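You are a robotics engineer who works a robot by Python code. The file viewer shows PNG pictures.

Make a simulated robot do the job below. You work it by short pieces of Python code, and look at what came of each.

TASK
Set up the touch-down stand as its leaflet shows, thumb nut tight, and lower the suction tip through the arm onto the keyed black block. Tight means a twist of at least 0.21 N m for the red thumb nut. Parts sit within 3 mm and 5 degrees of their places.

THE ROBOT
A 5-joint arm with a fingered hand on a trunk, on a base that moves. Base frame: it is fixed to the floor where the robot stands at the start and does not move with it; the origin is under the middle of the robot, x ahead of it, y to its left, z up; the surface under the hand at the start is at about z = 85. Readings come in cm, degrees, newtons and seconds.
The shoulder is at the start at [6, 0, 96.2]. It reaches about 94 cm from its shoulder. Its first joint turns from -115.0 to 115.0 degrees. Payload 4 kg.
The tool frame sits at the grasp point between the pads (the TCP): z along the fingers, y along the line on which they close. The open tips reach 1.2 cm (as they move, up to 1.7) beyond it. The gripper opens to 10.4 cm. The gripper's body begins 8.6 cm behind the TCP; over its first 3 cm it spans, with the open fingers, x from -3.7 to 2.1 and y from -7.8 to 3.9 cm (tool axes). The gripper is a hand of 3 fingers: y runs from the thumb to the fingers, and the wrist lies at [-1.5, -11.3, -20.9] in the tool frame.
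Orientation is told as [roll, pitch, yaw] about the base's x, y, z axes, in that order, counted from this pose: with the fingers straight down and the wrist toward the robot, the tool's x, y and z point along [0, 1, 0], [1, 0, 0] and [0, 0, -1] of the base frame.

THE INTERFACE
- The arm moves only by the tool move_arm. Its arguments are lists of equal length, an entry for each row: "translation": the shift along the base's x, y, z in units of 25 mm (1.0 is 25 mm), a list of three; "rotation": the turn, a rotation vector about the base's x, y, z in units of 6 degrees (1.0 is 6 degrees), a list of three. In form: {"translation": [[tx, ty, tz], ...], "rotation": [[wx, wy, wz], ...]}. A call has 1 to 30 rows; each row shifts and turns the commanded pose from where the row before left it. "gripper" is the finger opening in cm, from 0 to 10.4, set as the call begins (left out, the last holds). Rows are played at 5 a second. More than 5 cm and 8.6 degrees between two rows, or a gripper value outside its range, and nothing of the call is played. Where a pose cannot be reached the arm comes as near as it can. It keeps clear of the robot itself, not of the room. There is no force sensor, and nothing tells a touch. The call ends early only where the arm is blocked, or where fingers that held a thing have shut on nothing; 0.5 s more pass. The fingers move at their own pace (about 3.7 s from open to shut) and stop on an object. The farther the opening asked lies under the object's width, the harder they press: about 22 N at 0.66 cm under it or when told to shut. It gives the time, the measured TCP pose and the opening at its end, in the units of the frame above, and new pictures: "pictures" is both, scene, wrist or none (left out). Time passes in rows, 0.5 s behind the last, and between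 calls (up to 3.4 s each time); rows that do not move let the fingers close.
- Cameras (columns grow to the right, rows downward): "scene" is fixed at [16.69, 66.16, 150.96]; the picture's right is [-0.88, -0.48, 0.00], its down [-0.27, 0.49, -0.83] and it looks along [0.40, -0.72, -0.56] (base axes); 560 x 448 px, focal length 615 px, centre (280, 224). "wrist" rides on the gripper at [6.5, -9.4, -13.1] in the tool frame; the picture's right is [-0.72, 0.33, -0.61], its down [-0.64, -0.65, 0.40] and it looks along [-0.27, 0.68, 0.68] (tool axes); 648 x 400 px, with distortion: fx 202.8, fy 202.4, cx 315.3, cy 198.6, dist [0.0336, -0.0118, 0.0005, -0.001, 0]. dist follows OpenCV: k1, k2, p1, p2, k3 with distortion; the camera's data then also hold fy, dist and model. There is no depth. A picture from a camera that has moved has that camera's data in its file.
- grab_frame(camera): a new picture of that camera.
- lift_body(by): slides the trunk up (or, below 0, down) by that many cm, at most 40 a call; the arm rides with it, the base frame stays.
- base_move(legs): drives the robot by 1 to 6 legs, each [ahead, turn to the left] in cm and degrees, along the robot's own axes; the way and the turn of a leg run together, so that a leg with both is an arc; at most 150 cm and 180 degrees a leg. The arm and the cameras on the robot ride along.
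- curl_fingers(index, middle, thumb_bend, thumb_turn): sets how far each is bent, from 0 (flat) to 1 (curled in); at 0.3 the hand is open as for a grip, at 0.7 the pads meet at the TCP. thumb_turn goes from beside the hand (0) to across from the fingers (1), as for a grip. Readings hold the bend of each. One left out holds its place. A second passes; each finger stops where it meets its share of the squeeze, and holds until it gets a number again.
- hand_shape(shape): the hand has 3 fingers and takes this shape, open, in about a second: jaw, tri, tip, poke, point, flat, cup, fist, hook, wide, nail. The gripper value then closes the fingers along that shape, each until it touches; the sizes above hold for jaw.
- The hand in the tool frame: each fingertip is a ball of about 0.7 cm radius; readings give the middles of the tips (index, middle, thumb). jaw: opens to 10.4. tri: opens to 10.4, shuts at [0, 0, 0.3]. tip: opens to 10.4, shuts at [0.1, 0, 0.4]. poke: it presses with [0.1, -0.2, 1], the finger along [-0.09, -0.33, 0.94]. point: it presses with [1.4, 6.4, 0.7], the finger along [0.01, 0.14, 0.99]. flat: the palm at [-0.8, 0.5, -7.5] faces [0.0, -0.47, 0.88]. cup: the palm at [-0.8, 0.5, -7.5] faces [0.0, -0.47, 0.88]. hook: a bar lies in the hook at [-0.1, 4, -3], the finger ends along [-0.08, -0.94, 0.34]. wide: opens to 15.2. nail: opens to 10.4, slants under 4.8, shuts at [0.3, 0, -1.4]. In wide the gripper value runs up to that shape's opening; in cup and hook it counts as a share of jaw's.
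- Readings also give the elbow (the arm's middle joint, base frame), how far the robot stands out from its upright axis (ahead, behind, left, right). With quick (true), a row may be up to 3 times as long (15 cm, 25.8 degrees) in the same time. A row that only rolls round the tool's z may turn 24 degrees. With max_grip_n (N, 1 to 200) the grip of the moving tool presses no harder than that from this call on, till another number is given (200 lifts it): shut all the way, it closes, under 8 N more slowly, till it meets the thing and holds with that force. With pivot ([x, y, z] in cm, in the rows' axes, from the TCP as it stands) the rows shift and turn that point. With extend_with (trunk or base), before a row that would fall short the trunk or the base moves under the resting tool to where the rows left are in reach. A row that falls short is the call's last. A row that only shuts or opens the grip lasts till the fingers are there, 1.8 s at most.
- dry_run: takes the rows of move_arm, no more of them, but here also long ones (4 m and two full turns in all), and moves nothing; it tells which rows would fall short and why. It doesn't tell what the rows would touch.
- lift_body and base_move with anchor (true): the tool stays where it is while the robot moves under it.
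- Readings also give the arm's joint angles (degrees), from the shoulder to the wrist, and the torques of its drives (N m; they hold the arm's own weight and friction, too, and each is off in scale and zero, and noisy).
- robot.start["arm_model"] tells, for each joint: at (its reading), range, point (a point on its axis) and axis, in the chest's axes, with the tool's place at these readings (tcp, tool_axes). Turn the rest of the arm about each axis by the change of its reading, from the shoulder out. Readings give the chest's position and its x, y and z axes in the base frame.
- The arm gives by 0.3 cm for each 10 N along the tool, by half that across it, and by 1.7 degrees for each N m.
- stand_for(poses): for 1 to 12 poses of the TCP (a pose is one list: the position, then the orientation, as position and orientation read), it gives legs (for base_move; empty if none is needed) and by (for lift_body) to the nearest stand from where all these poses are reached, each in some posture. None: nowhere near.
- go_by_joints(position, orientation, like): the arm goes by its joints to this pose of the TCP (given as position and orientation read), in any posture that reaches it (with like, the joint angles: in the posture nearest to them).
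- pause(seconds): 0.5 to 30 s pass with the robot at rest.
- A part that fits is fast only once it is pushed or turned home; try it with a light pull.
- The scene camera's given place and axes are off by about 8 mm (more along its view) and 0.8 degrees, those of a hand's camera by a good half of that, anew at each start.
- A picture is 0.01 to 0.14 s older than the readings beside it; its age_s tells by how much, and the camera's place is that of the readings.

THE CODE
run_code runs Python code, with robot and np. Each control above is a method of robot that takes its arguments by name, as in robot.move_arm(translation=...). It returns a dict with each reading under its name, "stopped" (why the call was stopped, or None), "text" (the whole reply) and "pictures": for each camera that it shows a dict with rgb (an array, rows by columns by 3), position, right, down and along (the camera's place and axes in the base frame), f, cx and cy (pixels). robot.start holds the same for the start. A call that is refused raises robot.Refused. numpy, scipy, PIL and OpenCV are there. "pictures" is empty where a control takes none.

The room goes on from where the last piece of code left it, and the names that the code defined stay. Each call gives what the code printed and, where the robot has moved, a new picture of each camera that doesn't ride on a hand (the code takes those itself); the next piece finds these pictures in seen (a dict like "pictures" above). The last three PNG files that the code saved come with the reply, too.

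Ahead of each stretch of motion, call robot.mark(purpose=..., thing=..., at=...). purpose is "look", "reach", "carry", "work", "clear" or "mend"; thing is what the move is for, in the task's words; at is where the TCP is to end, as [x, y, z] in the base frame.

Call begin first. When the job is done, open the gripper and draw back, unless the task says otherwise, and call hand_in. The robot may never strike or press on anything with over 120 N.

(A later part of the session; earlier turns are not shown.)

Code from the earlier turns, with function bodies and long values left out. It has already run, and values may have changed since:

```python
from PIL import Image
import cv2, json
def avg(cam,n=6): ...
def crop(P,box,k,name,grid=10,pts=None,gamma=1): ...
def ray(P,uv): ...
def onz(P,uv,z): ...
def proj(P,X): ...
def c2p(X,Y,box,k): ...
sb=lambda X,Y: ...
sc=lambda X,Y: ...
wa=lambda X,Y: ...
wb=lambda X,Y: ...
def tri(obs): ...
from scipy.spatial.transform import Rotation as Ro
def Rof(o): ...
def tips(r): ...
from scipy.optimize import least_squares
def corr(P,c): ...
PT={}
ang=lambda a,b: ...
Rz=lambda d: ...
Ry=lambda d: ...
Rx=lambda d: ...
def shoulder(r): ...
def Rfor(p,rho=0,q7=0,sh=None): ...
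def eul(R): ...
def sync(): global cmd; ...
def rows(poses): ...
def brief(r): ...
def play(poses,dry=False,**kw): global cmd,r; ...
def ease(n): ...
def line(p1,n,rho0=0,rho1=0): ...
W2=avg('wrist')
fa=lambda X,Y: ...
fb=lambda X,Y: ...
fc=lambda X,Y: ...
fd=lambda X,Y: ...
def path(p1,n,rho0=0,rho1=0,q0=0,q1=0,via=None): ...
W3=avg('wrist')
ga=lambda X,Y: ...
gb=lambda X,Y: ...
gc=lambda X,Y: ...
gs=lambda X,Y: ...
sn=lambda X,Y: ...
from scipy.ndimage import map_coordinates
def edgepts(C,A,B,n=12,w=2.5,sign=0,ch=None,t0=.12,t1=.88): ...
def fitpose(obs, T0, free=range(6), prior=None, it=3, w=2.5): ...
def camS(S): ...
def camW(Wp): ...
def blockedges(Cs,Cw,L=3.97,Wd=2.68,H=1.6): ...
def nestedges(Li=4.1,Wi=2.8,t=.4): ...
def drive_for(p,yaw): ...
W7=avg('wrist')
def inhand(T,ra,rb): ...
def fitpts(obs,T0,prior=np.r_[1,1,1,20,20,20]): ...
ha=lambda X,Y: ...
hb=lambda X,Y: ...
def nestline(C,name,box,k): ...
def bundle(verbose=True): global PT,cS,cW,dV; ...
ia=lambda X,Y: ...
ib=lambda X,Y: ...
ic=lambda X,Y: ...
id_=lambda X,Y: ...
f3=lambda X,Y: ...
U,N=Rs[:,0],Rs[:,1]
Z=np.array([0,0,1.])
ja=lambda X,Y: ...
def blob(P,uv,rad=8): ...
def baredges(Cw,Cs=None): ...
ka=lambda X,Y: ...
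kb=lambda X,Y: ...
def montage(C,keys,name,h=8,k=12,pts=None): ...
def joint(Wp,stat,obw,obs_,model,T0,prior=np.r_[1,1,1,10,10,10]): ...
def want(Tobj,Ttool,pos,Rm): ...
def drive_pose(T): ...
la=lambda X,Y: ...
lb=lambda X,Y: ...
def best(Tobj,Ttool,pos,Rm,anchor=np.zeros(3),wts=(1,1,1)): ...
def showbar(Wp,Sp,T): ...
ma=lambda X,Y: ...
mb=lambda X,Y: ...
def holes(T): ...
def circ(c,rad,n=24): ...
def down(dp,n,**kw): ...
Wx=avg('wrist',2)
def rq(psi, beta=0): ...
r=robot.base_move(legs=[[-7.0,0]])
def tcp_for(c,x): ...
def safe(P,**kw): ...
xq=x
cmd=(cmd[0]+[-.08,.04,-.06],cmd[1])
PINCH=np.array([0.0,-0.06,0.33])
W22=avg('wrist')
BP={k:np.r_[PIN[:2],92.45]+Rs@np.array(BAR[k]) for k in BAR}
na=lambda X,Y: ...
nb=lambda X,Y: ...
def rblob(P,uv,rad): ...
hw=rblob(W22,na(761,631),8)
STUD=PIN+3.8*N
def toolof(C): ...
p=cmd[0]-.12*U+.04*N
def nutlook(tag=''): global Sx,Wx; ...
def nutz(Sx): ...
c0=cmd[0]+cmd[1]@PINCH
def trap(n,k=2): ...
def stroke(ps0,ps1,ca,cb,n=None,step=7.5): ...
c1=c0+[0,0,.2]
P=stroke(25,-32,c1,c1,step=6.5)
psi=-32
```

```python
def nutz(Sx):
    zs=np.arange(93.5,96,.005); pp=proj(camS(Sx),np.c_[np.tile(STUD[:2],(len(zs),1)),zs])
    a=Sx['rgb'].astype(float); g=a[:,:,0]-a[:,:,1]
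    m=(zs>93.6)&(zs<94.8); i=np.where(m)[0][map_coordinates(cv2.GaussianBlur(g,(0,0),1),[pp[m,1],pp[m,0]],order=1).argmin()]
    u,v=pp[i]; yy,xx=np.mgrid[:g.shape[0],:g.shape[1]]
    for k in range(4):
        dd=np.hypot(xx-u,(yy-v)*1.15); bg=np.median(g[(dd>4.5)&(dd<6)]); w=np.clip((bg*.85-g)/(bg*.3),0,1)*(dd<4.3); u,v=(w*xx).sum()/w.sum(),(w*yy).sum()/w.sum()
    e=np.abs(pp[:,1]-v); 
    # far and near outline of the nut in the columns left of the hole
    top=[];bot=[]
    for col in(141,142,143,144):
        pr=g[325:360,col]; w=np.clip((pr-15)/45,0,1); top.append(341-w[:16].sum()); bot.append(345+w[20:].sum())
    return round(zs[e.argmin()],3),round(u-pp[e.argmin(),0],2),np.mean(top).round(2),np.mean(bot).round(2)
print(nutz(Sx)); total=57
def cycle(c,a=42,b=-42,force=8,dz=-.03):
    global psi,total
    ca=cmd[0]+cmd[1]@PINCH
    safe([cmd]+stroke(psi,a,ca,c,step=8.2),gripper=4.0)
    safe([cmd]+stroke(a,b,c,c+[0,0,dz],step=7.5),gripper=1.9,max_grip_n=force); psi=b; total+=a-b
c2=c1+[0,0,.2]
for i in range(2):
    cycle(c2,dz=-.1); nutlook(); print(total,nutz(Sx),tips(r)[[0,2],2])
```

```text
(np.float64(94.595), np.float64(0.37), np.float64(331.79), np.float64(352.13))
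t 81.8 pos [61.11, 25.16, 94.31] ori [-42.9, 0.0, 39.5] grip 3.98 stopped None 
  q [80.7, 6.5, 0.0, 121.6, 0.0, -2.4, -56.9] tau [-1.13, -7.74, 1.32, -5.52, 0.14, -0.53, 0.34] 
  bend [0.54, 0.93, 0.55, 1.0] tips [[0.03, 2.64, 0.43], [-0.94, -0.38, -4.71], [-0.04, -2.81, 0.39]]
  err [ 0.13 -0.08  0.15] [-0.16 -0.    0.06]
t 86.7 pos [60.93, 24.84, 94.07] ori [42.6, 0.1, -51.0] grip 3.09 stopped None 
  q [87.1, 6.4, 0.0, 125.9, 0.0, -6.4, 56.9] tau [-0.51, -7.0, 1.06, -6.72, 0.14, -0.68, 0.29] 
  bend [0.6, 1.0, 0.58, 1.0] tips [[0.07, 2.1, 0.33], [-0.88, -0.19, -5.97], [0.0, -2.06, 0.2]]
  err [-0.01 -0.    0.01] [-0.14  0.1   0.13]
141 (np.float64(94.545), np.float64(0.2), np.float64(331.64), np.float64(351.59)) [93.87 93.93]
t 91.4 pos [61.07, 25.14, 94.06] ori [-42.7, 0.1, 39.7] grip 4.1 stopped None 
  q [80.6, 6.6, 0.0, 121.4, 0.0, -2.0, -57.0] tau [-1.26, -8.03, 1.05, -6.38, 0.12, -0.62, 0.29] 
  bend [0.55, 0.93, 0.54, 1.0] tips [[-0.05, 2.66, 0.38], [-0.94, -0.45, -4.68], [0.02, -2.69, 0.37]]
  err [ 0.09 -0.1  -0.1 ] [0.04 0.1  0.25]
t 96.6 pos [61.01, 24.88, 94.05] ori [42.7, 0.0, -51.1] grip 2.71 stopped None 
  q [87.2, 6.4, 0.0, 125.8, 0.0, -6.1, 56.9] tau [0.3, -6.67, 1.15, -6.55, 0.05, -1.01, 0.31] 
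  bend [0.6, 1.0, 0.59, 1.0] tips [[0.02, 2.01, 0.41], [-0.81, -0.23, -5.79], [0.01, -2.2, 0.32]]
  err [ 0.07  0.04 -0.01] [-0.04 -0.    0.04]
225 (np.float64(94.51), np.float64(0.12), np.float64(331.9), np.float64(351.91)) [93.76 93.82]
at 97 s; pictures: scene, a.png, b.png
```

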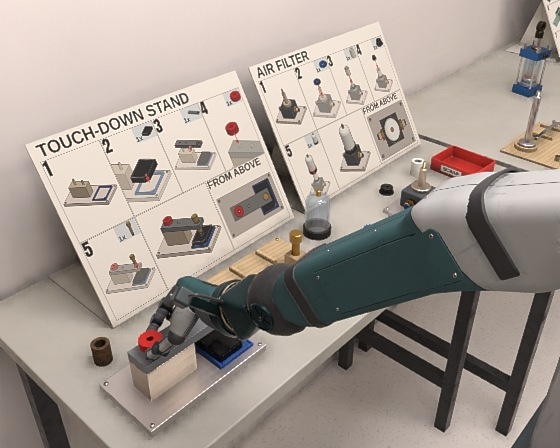

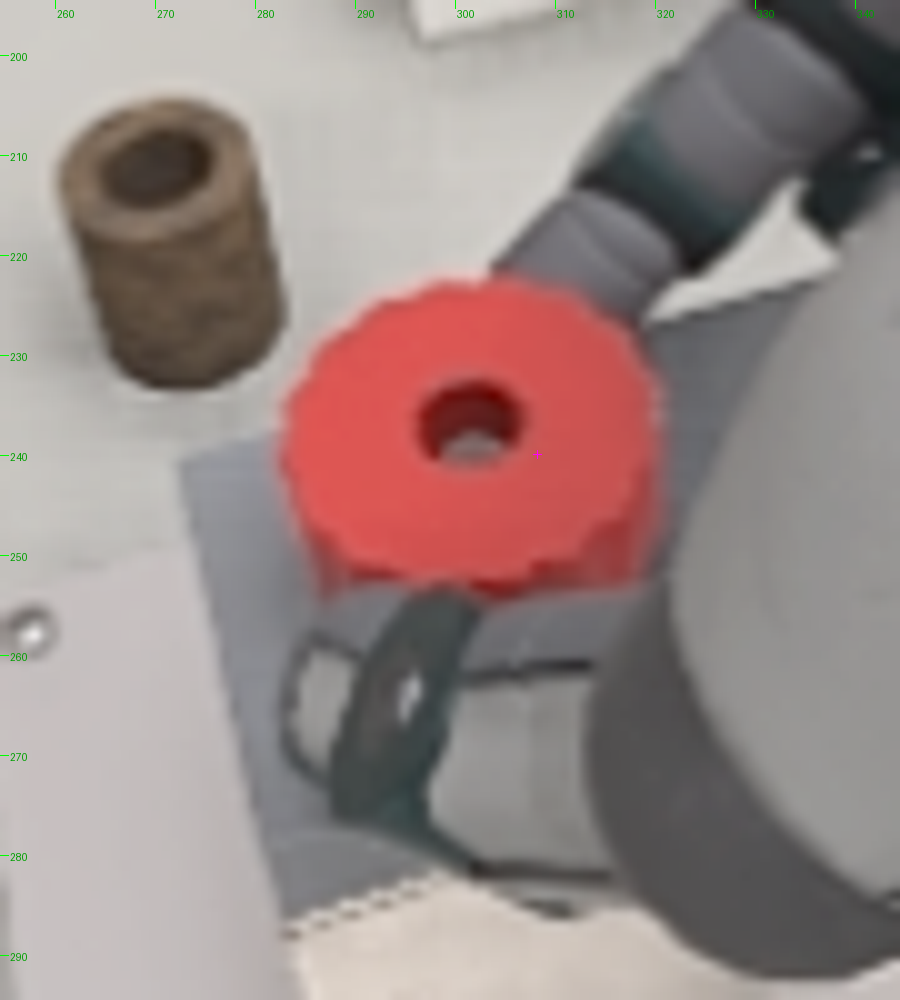

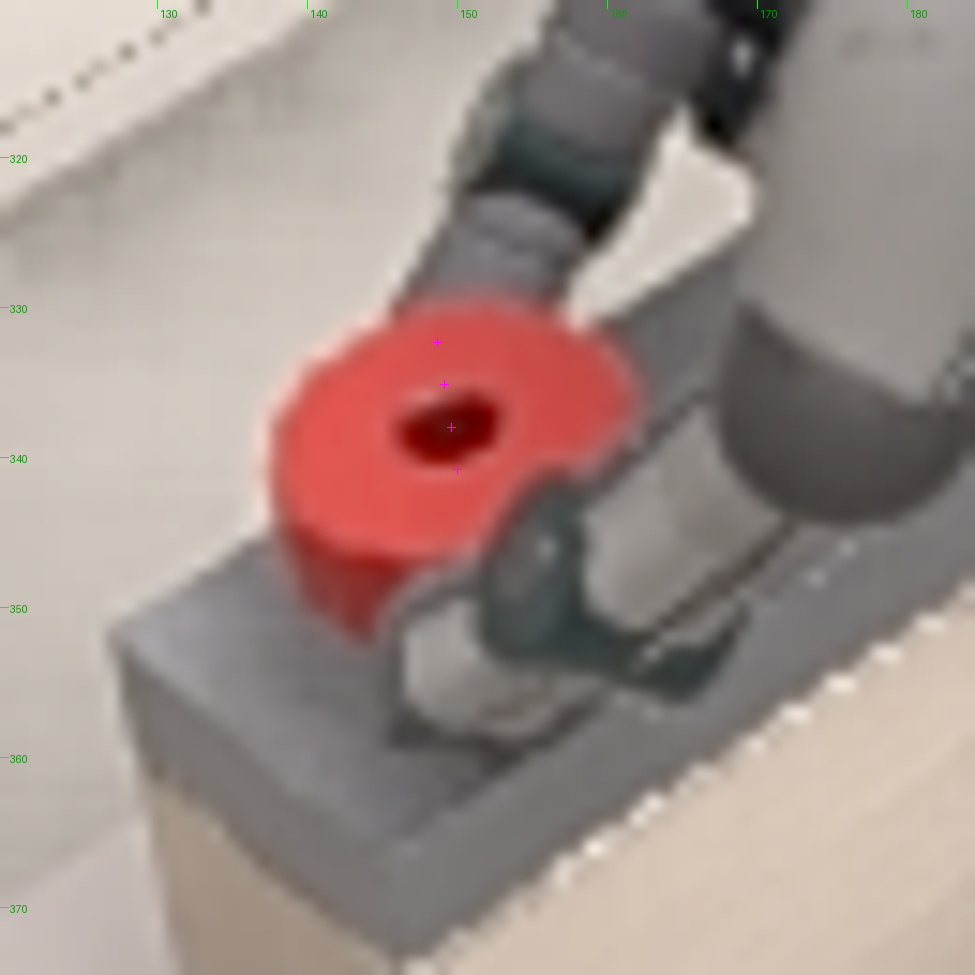

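```python
IDX=np.array([0.04,2.95,0.39]); cc=np.array([61.10,25.06,0])
def idxpose(q):
    p=np.array(q,float)
    for i in range(4): p=q-Rfor(p)@IDX
    return p,Rfor(p)
def orb(th,z,rho=2.03):
    t=np.radians(th); rr=rho+.08*max(0,-np.cos(t+np.radians(6)))
    return idxpose(cc+[rr*np.cos(t),rr*np.sin(t),z])
ca=cmd[0]+cmd[1]@PINCH
e=orb(-6,93.8,2.5)
safe([cmd]+stroke(psi,0,ca,e[0]+e[1]@PINCH,step=8.2),gripper=4.6); psi=0
nutlook(); print(nutz(Sx)); Wa=Wx
n=22; P=[orb(-6-380*t,93.8-.15*t,2.03 if i else 2.2) for i,t in enumerate(trap(n,1))]
safe(P); th=-386
nutlook(); print(nutz(Sx),tips(r)[0]-STUD)
crop(Wa,(255,195,345,295),10,'c.png',gamma=.7)
```

```text
t 100.0 pos [60.64, 24.99, 94.18] ori [0.0, -0.1, -6.4] grip 4.6 stopped None 
  q [84.7, 11.5, 0.0, 107.1, 0.0, 24.4, 0.0] tau [-0.71, -9.14, 1.54, -6.28, 0.15, -0.43, 0.34] 
  bend [0.52, 0.93, 0.52, 1.0] tips [[-0.04, 3.02, 0.39], [-0.99, -0.42, -4.75], [0.07, -3.07, 0.37]]
  err [-0.01 -0.11 -0.01] [ 0.   -0.1   0.15]
(np.float64(94.495), np.float64(0.94), np.float64(332.75), np.float64(352.49))
t 104.9 pos [59.89, 24.33, 94.01] ori [0.0, 0.2, -7.2] grip 4.67 stopped None 
  q [85.4, 10.6, 0.0, 108.3, 0.0, 24.3, 0.1] tau [-0.49, -8.37, 0.9, -6.08, 0.11, 0.11, 0.21] 
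  bend [0.51, 0.93, 0.52, 1.0] tips [[0.03, 3.07, 0.39], [-0.99, -0.42, -4.75], [0.07, -3.07, 0.37]]
  err [-0.1  -0.17 -0.03] [0.   0.2  0.04]
(np.float64(94.5), np.float64(0.69), np.float64(332.84), np.float64(352.84)) [ 1.75 -1.02  0.19]
at 105 s; pictures: scene, a.png, b.png, c.png
```

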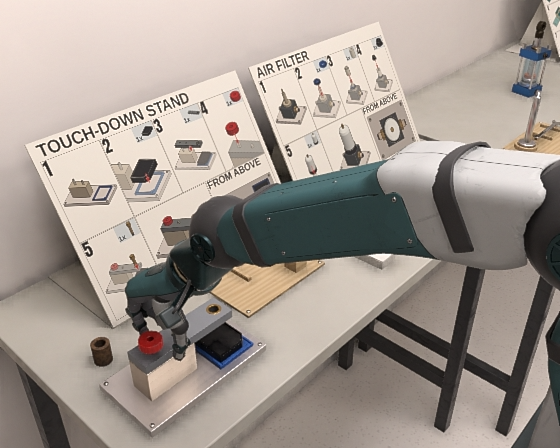

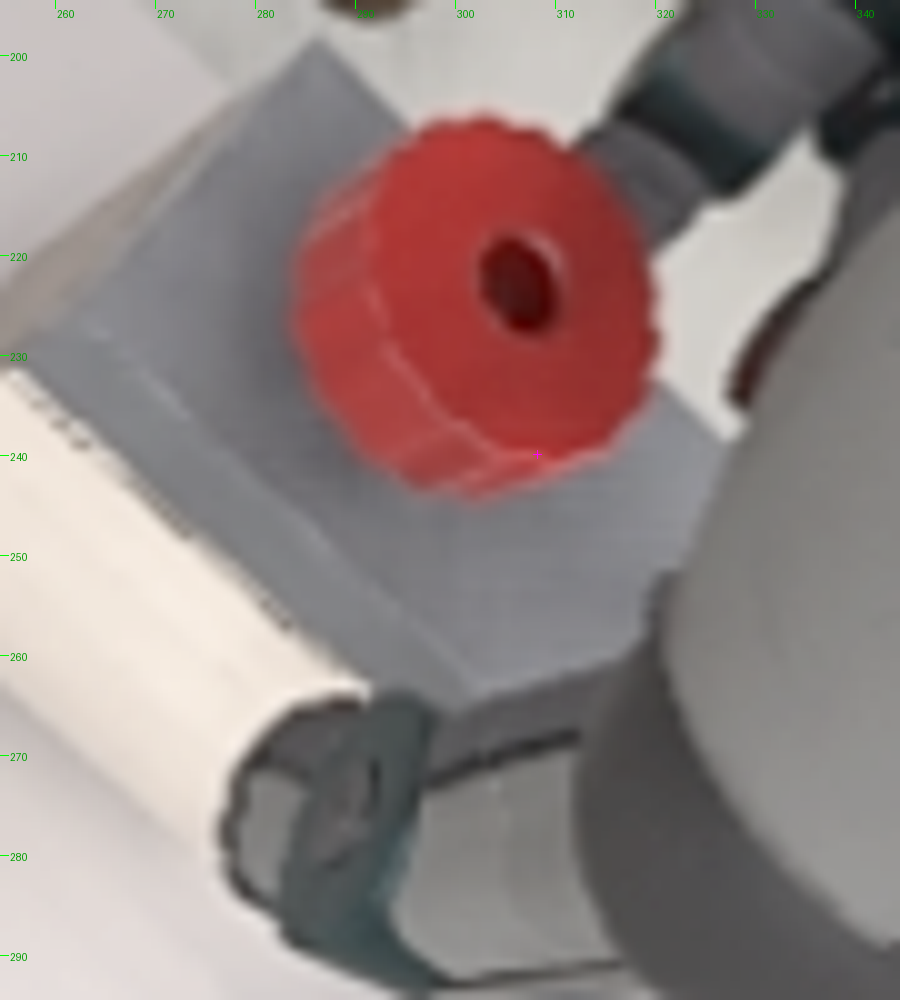

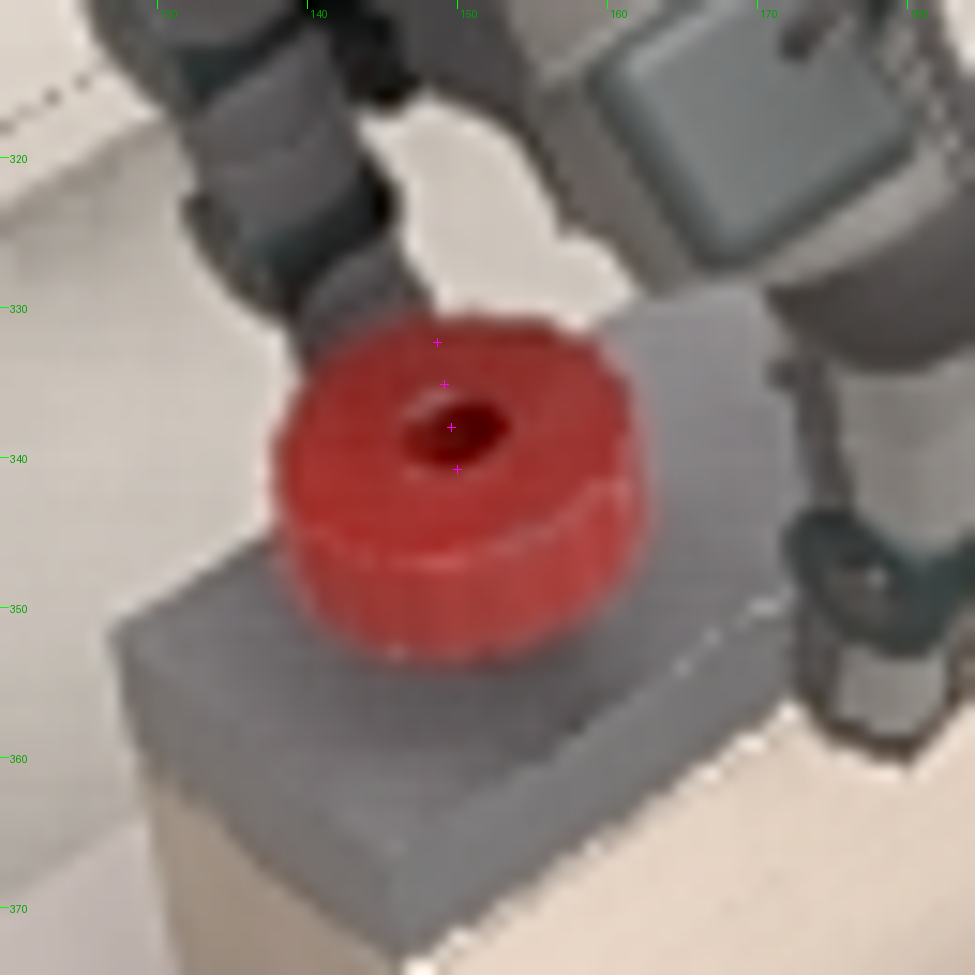

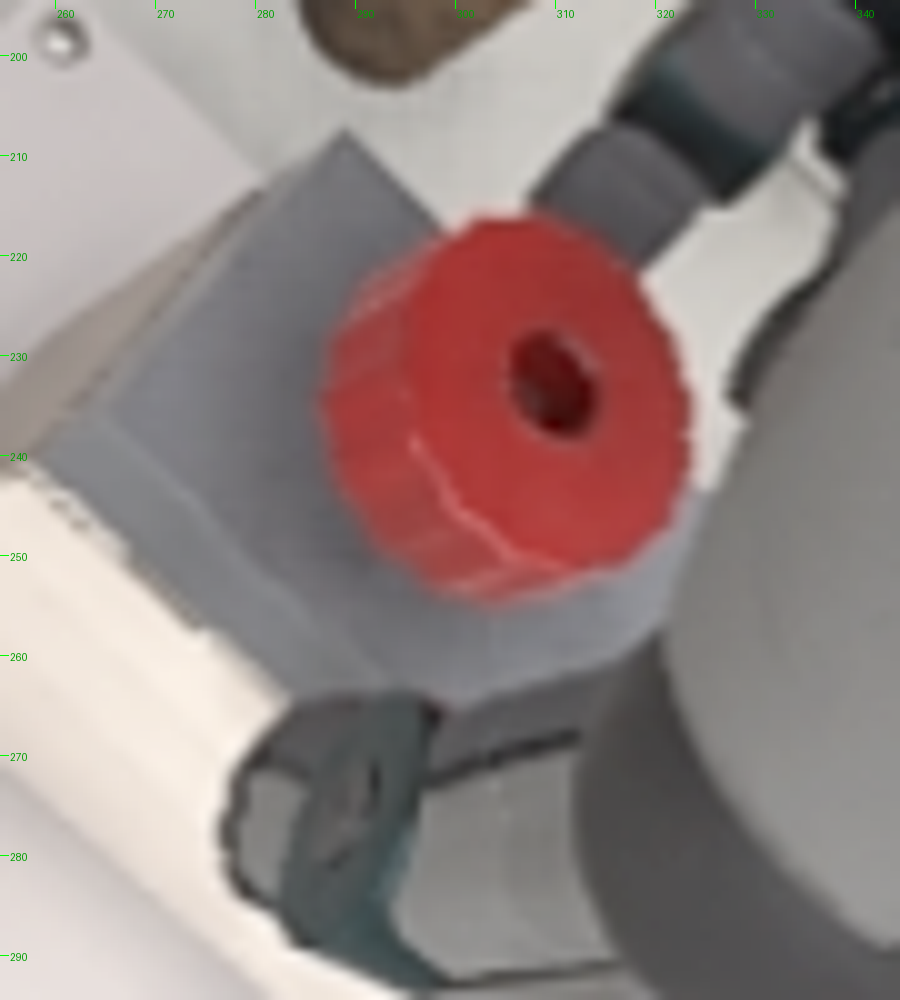

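```python
W23=avg('wrist',8); S23=avg('scene',8); r23=r
crop(S23,(235,230,330,300),12,'a.png')
ims=[]
for P,b in [(W3,(485,130,575,175)),(W22,(345,285,435,330)),(W7,(315,85,405,130)),(W2,(365,92,455,137))]:
    ims.append(np.array(Image.fromarray(P['rgb']).crop(b).resize((900,450),Image.BICUBIC)))
Image.fromarray(np.vstack([np.hstack(ims[:2]),np.hstack(ims[2:])])).save('b.png')
crop(W23,(170,140,400,340),7,'c.png',pts=proj(camW(W23),np.array([PT[k] for k in('sA','sB','sC','pB0','pC0','pB','pC','bush','pin')]+[np.r_[STUD[:2],z] for z in(94,94.5)])))
```

```text
at 105 s; pictures: a.png, b.png, c.png
```

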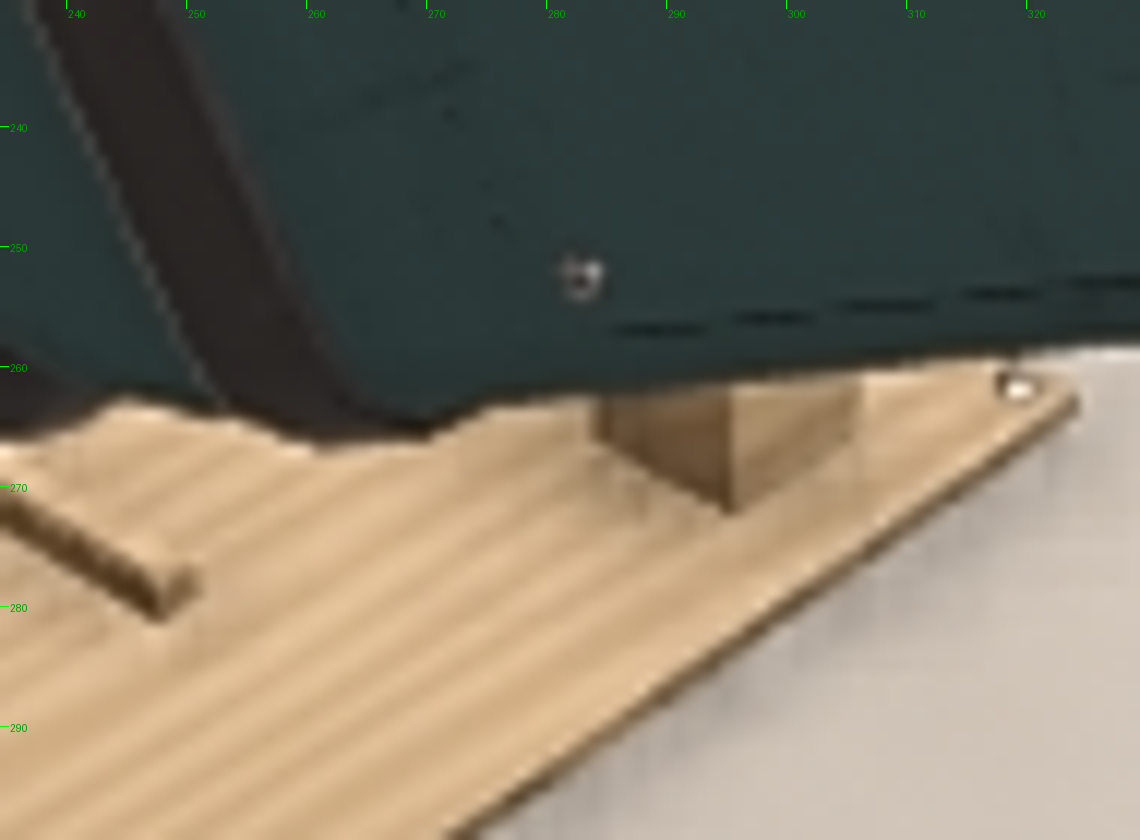

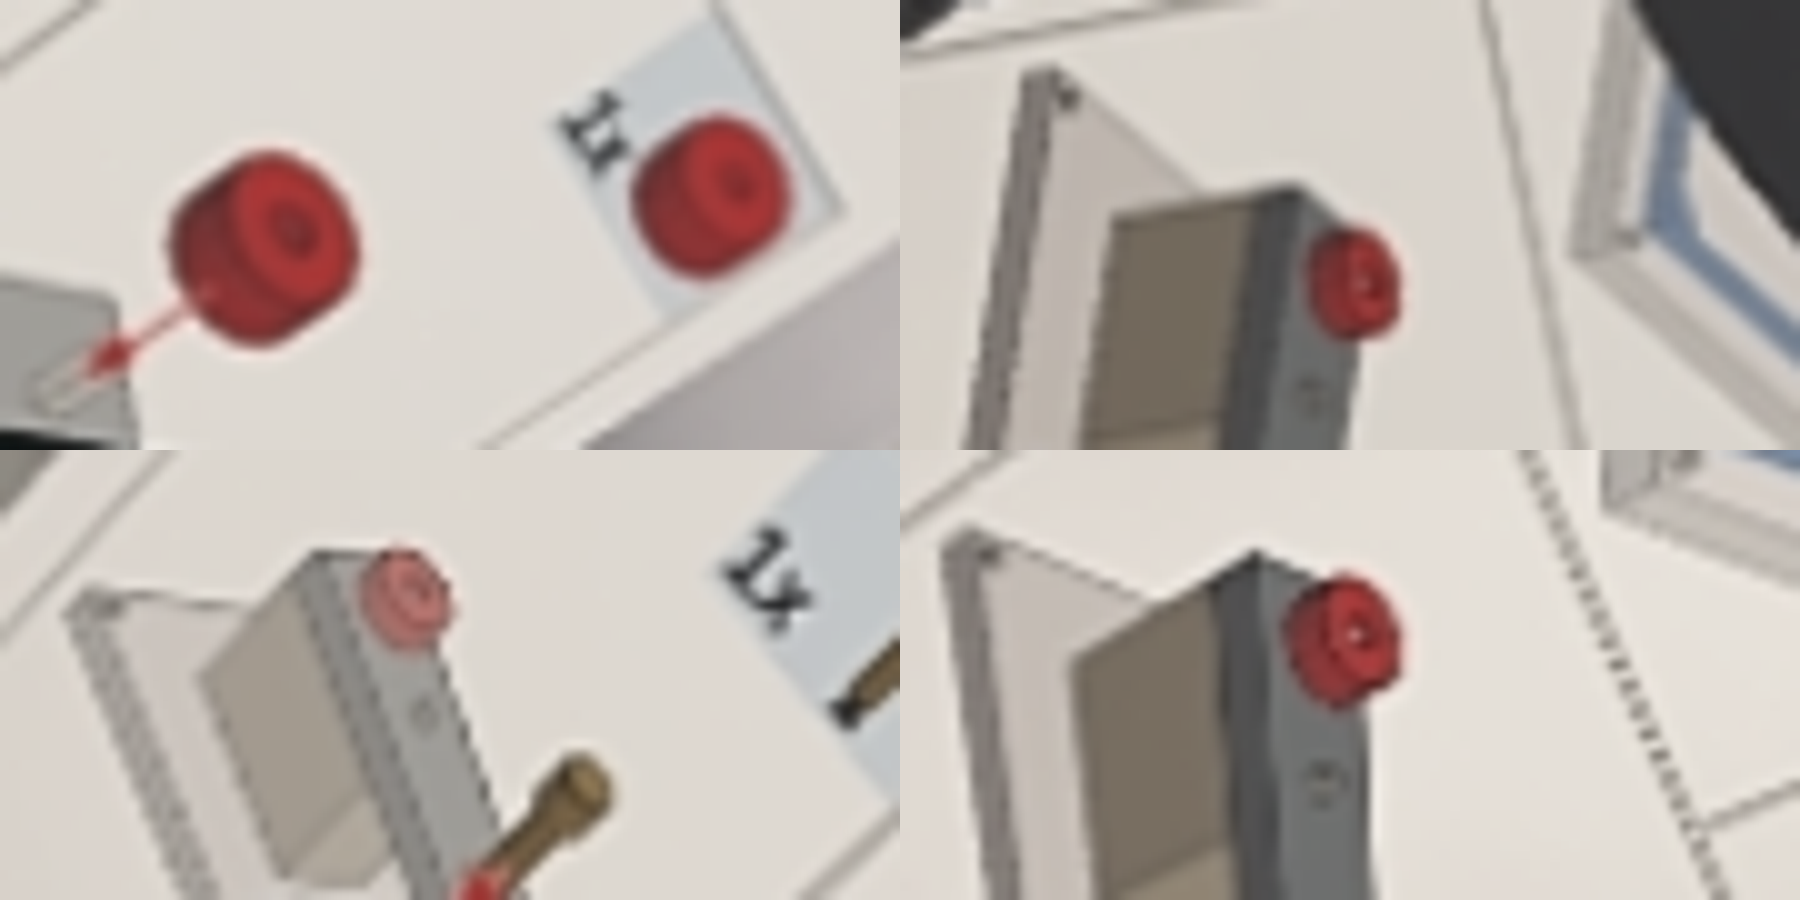

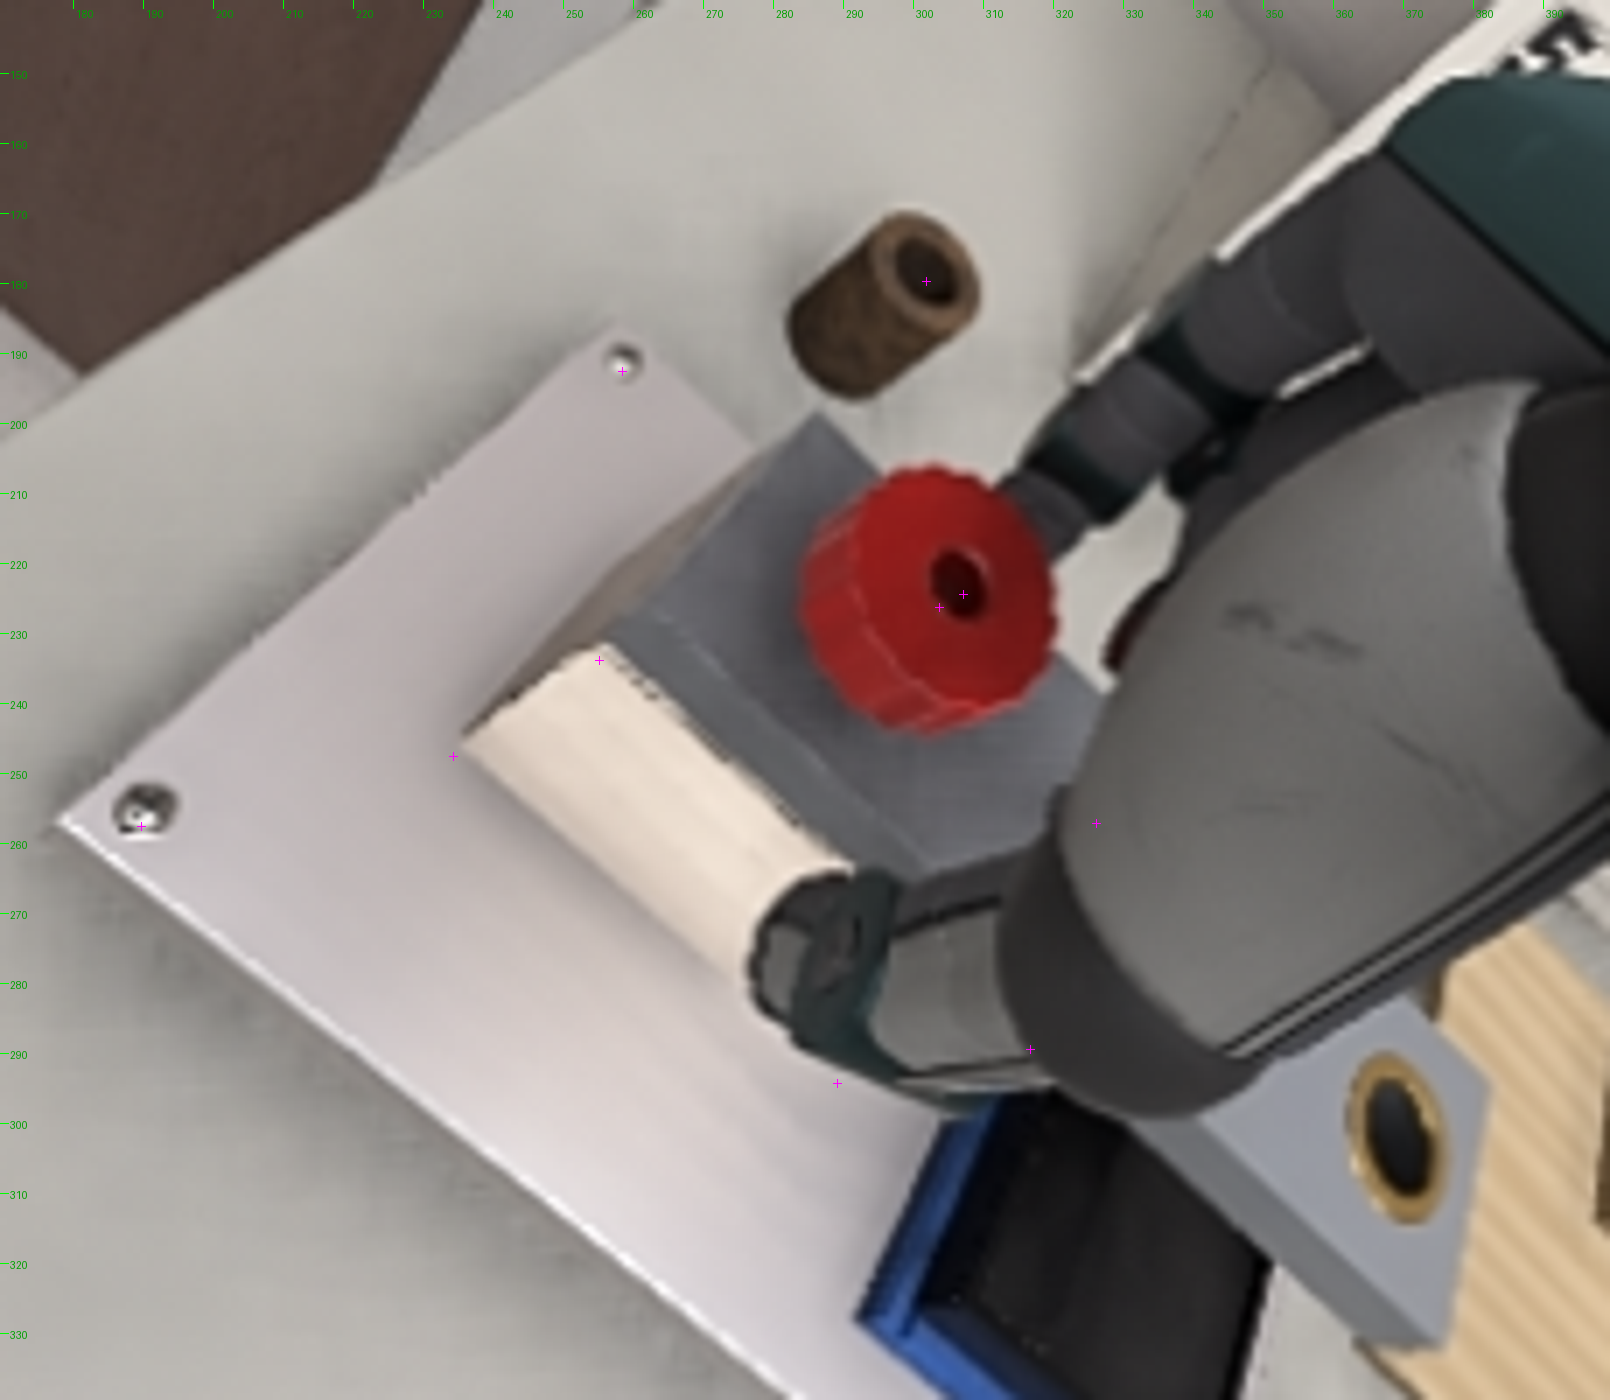

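```python
oa=lambda X,Y:c2p(X,Y,(170,140),7)
def locate(Wp,stat):
    def res(x):
        C=corr(corr(Wp,x),cW); return np.r_[np.concatenate([proj(C,PT[k])[0]-v for k,v in stat.items()])/.4,x/.1]
    s=least_squares(res,np.zeros(6),loss='soft_l1'); return corr(corr(Wp,s.x),cW)
st23={'sA':oa(622,363),'sB':oa(146,811),'bush':oa(925,271),'pB0':oa(457,743),'pB':oa(601,644)}
C23=locate(W23,st23)
PT['bAf']=onz(C23,oa(817,409),92.45); PT['H3']=onz(C23,oa(1397,1136),92.45); st23['bAf']=oa(817,409); st23['H3']=oa(1397,1136); print(PT['bAf']-BP['aLf'],PT['H3']-BP['h3'])
def track(Cref,Wp,keys,half=1.3,n=27,it=2):
    # finds fixed points in a new wrist picture by matching level patches against a located picture
    C=camW(Wp); g=np.linspace(-half,half,n); G=np.stack(np.meshgrid(g,g),-1).reshape(-1,2); G=np.c_[G,0*G[:,0]]
    A=Cref['rgb'].astype(float).mean(2); B=Wp['rgb'].astype(float).mean(2); out={}
    for k in keys:
        pa=proj(Cref,PT[k]+G); pb=proj(C,PT[k]+G); a=map_coordinates(A,[pa[:,1],pa[:,0]],order=1); a=(a-a.mean())/a.std()
        def sc_(d): b=map_coordinates(B,[pb[:,1]+d[1],pb[:,0]+d[0]],order=1); return (a*(b-b.mean())).mean()/(b.std()+1e-6)
        d=max([np.array([i,j],float) for i in range(-4,5) for j in range(-4,5)],key=sc_)
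        for s_ in(.3,.1,.04): d=max([d+s_*np.array([i,j]) for i in range(-2,3) for j in range(-2,3)],key=sc_)
        if sc_(d)>.75: out[k]=proj(C,PT[k])[0]+d
    return locate(Wp,out),out
Ca,oo=track(C23,Wa,['sA','sB','bush','pB','H3']); print(oo.keys())
def rect(C,z,half=2.2,n=660,g=.6):
    t=np.linspace(-half,half,n); X,Y=np.meshgrid(t,t); Pw=np.c_[STUD[0]-Y.ravel(),STUD[1]-X.ravel(),np.full(n*n,z)]; p=proj(C,Pw)
    im=np.stack([map_coordinates(C['rgb'][:,:,i].astype(float),[p[:,1],p[:,0]],order=3).reshape(n,n) for i in range(3)],-1)
    im=(255*(np.clip(im,0,255)/255)**g).astype(np.uint8); im=np.ascontiguousarray(im)
    for rad in(.45,1.65): cv2.circle(im,(n//2,n//2),int(rad/half*n/2),(0,255,0),1)
    return im
Image.fromarray(np.hstack([rect(Ca,94.45),rect(C23,94.45),rect(camS(S23),94.45)])).save('a.png')
```

```text
[ 0.05 -0.03  0.01] [-0.08 -0.    0.  ]
dict_keys(['sA', 'sB', 'bush', 'pB', 'H3'])
at 105 s; pictures: a.png
```

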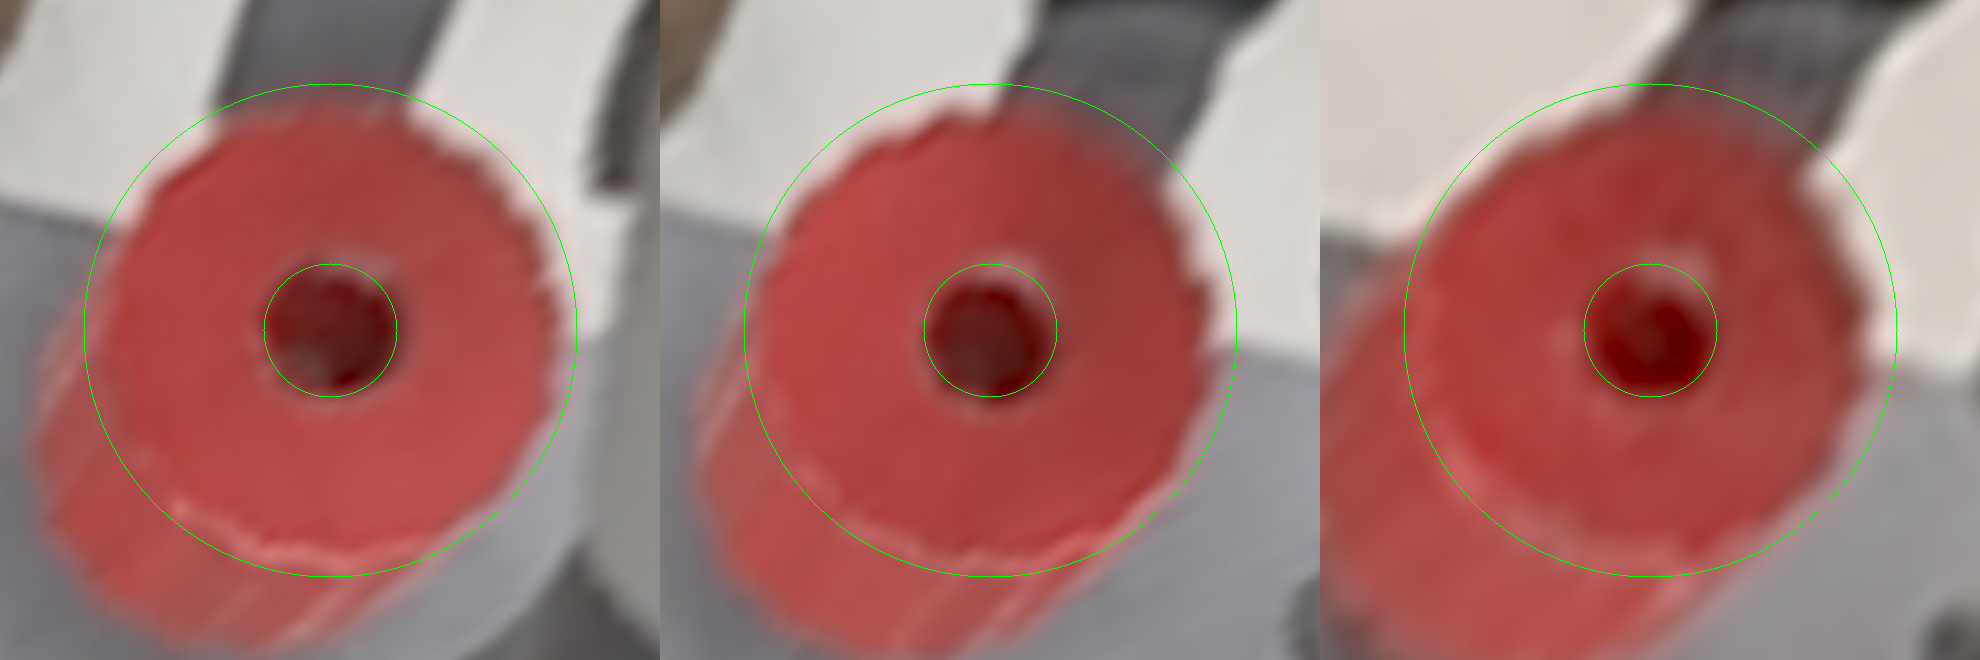

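```python
n=22; T_=trap(n,1); P=[orb(th-360*t,93.62-.12*t,1.82 if i<n-1 else 1.95) for i,t in enumerate(T_)]
safe(P)
def nutcheck():
    global Wx,Sx,Cx
    Wx=avg('wrist',6); Sx=avg('scene',6); Cx,oo=track(C23,Wx,['sA','sB','bush','pB','H3']); print(list(oo),nutz(Sx))
nutcheck()
Image.fromarray(np.hstack([rect(C23,94.45),rect(Cx,94.45),rect(camS(Sx),94.45)])).save('a.png')
```

```text
t 109.8 pos [59.89, 24.37, 93.71] ori [-0.1, -0.1, -7.2] grip 4.7 stopped None 
  q [85.3, 10.6, 0.0, 108.9, 0.0, 23.4, 0.0] tau [-0.38, -8.0, 1.35, -5.23, 0.13, 0.28, 0.22] 
  bend [0.51, 0.93, 0.52, 1.0] tips [[0.03, 3.07, 0.39], [-0.99, -0.42, -4.75], [0.07, -3.07, 0.37]]
  err [-0.03 -0.17 -0.18] [-0.1  -0.1   0.01]
['sA', 'sB', 'bush', 'pB', 'H3'] (np.float64(94.415), np.float64(0.69), np.float64(333.26), np.float64(353.24))
at 110 s; pictures: scene, a.png
```

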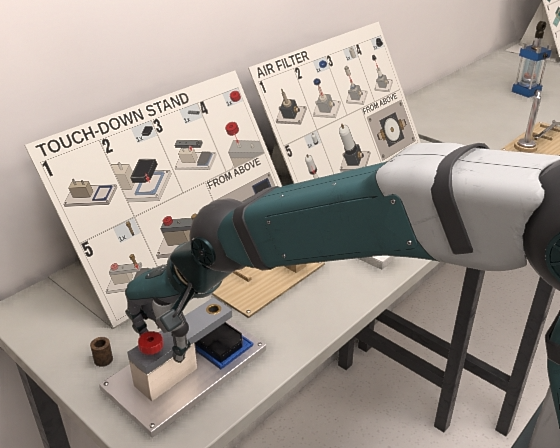

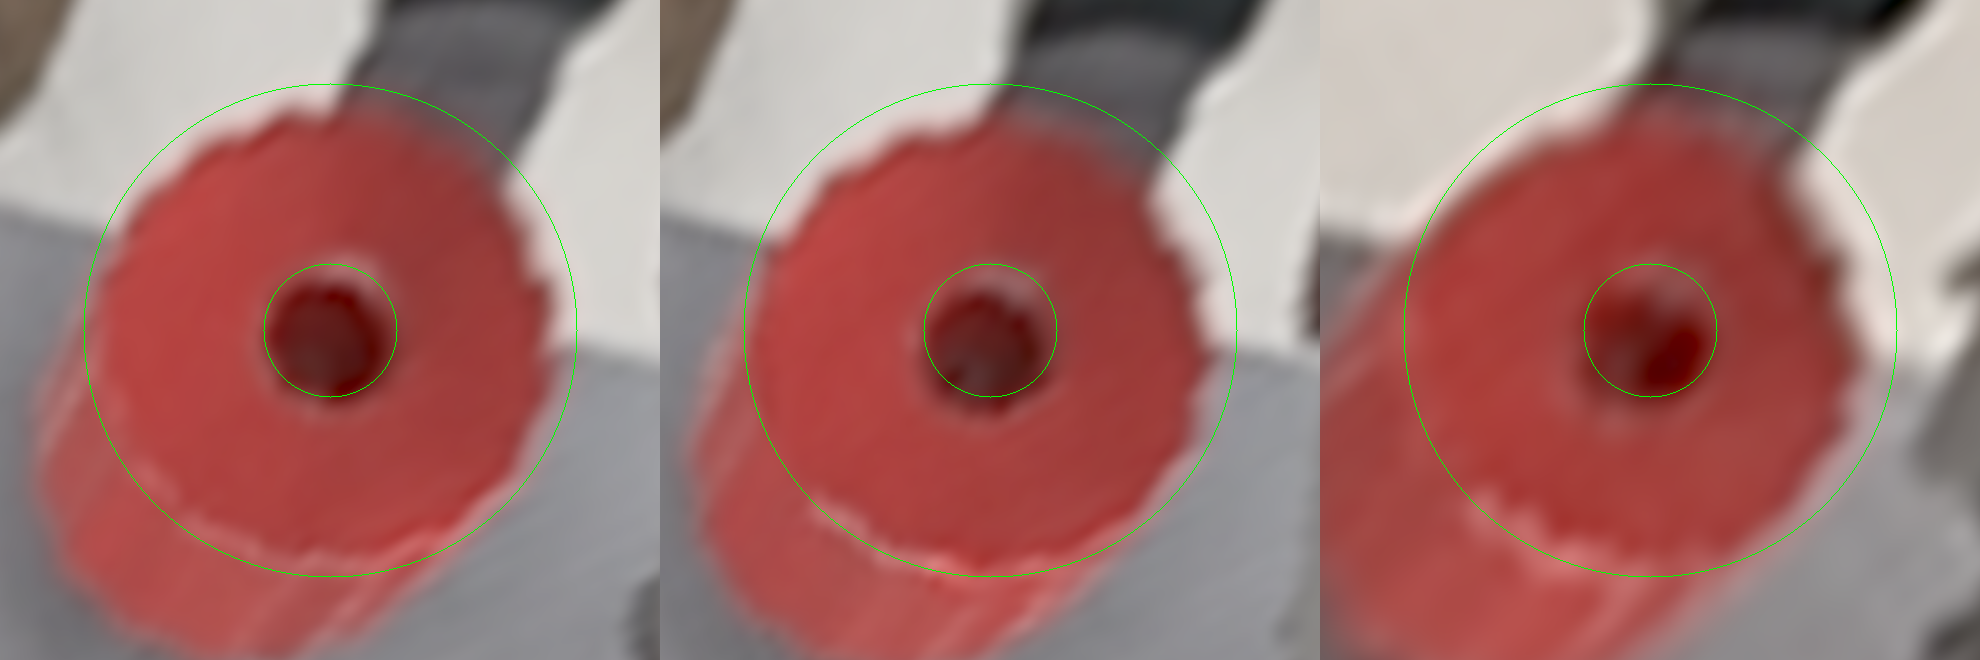

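```python
Cp=Cx
for j in range(2):
    T_=trap(30,1); P=[orb(th-540*t,93.55,1.76 if (i<29 or j==0) else 1.95) for i,t in enumerate(T_)]; safe(P); th-=540
nutcheck()
Image.fromarray(np.hstack([rect(Cp,94.2),rect(Cx,94.2),rect(camS(Sx),94.2)])).save('a.png')
```

```text
t 116.4 pos [56.37, 26.05, 93.94] ori [0.0, -0.4, -6.1] grip 4.24 stopped None 
  q [84.1, 4.8, 0.0, 116.0, 0.0, 22.0, 0.1] tau [-1.12, -5.1, 1.21, -7.01, 0.16, -1.55, 0.32] 
  bend [0.57, 0.93, 0.54, 1.0] tips [[0.08, 2.44, 0.31], [-0.99, -0.42, -4.75], [0.07, -3.07, 0.37]]
  err [-0.14 -0.08  0.  ] [ 0.   -0.4  -0.19]
t 123.0 pos [60.03, 24.46, 93.9] ori [-0.2, 0.1, -6.9] grip 4.73 stopped None 
  q [85.3, 10.8, 0.0, 108.5, 0.0, 23.7, -0.2] tau [-0.59, -8.03, 1.45, -6.08, 0.1, 0.07, 0.25] 
  bend [0.52, 0.93, 0.52, 1.0] tips [[-0.01, 3.08, 0.4], [-0.99, -0.42, -4.75], [0.07, -3.07, 0.37]]
  err [ 0.11 -0.06 -0.04] [-0.2  0.1  0.1]
['sA', 'sB', 'bush', 'pB', 'H3'] (np.float64(93.985), np.float64(0.49), np.float64(334.92), np.float64(354.48))
at 123 s; pictures: scene, a.png
```

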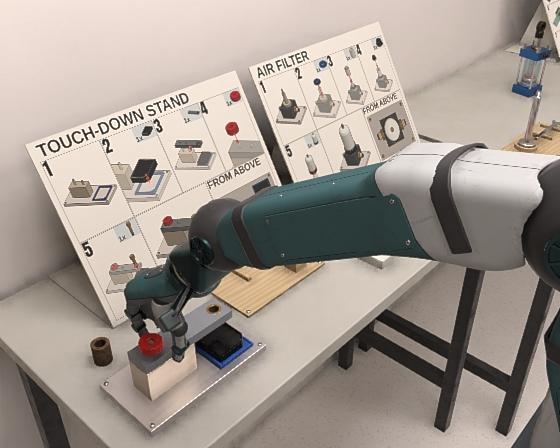

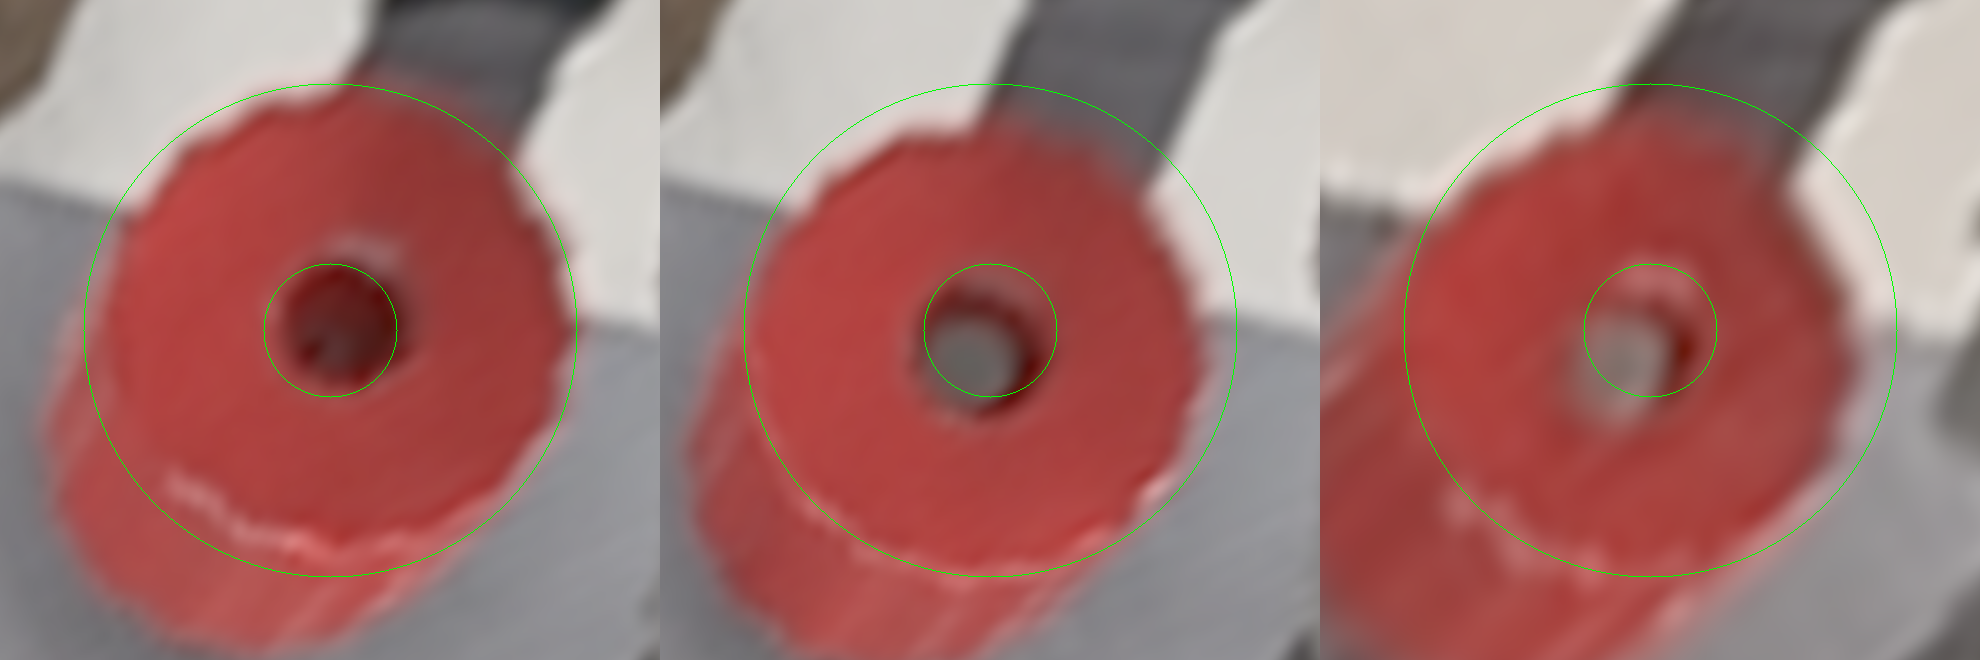

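```python
Cp=Cx; Sp=Sx
c3=np.array([61.11,25.06,93.55])
ca=cmd[0]+cmd[1]@PINCH
safe(stroke(0,30,ca,c3,step=7),gripper=4.2); psi=30; rfree=r
Sa=avg('scene',6)
safe([cmd]*2+stroke(30,0,c3,c3,step=5),gripper=1.9,max_grip_n=16); psi=0
nutcheck()
Image.fromarray(np.hstack([rect(Cp,94.05),rect(Cx,94.05),rect(camS(Sx),94.05)])).save('a.png')
```

```text
t 125.0 pos [61.11, 25.13, 93.74] ori [-25.7, 0.0, 26.5] grip 4.09 stopped None 
  q [81.8, 9.7, 0.0, 112.5, 0.0, 13.7, -38.8] tau [-1.83, -8.4, 1.2, -6.59, 0.08, -0.43, 0.27] 
  bend [0.53, 0.93, 0.54, 1.0] tips [[-0.07, 2.79, 0.43], [-0.99, -0.42, -4.75], [-0.05, -2.86, 0.29]]
  err [ 0.01 -0.09 -0.11] [ 0.09 -0.   -0.09]
t 129.1 pos [61.31, 25.16, 93.85] ori [-0.1, 0.1, -6.1] grip 2.5 stopped None 
  q [84.3, 12.6, 0.0, 106.2, 0.0, 24.3, -0.2] tau [-0.43, -8.0, 1.12, -4.44, 0.12, 0.25, 0.44] 
  bend [0.61, 1.0, 0.62, 1.0] tips [[0.12, 1.96, 0.43], [-0.81, -0.19, -5.95], [-0.4, -2.11, 0.28]]
  err [ 0.14  0.11 -0.03] [-0.1  0.1  0.1]
['sA', 'sB', 'bush', 'pB', 'H3'] (np.float64(93.99), np.float64(0.21), np.float64(335.41), np.float64(354.65))
at 129 s; pictures: scene, a.png
```

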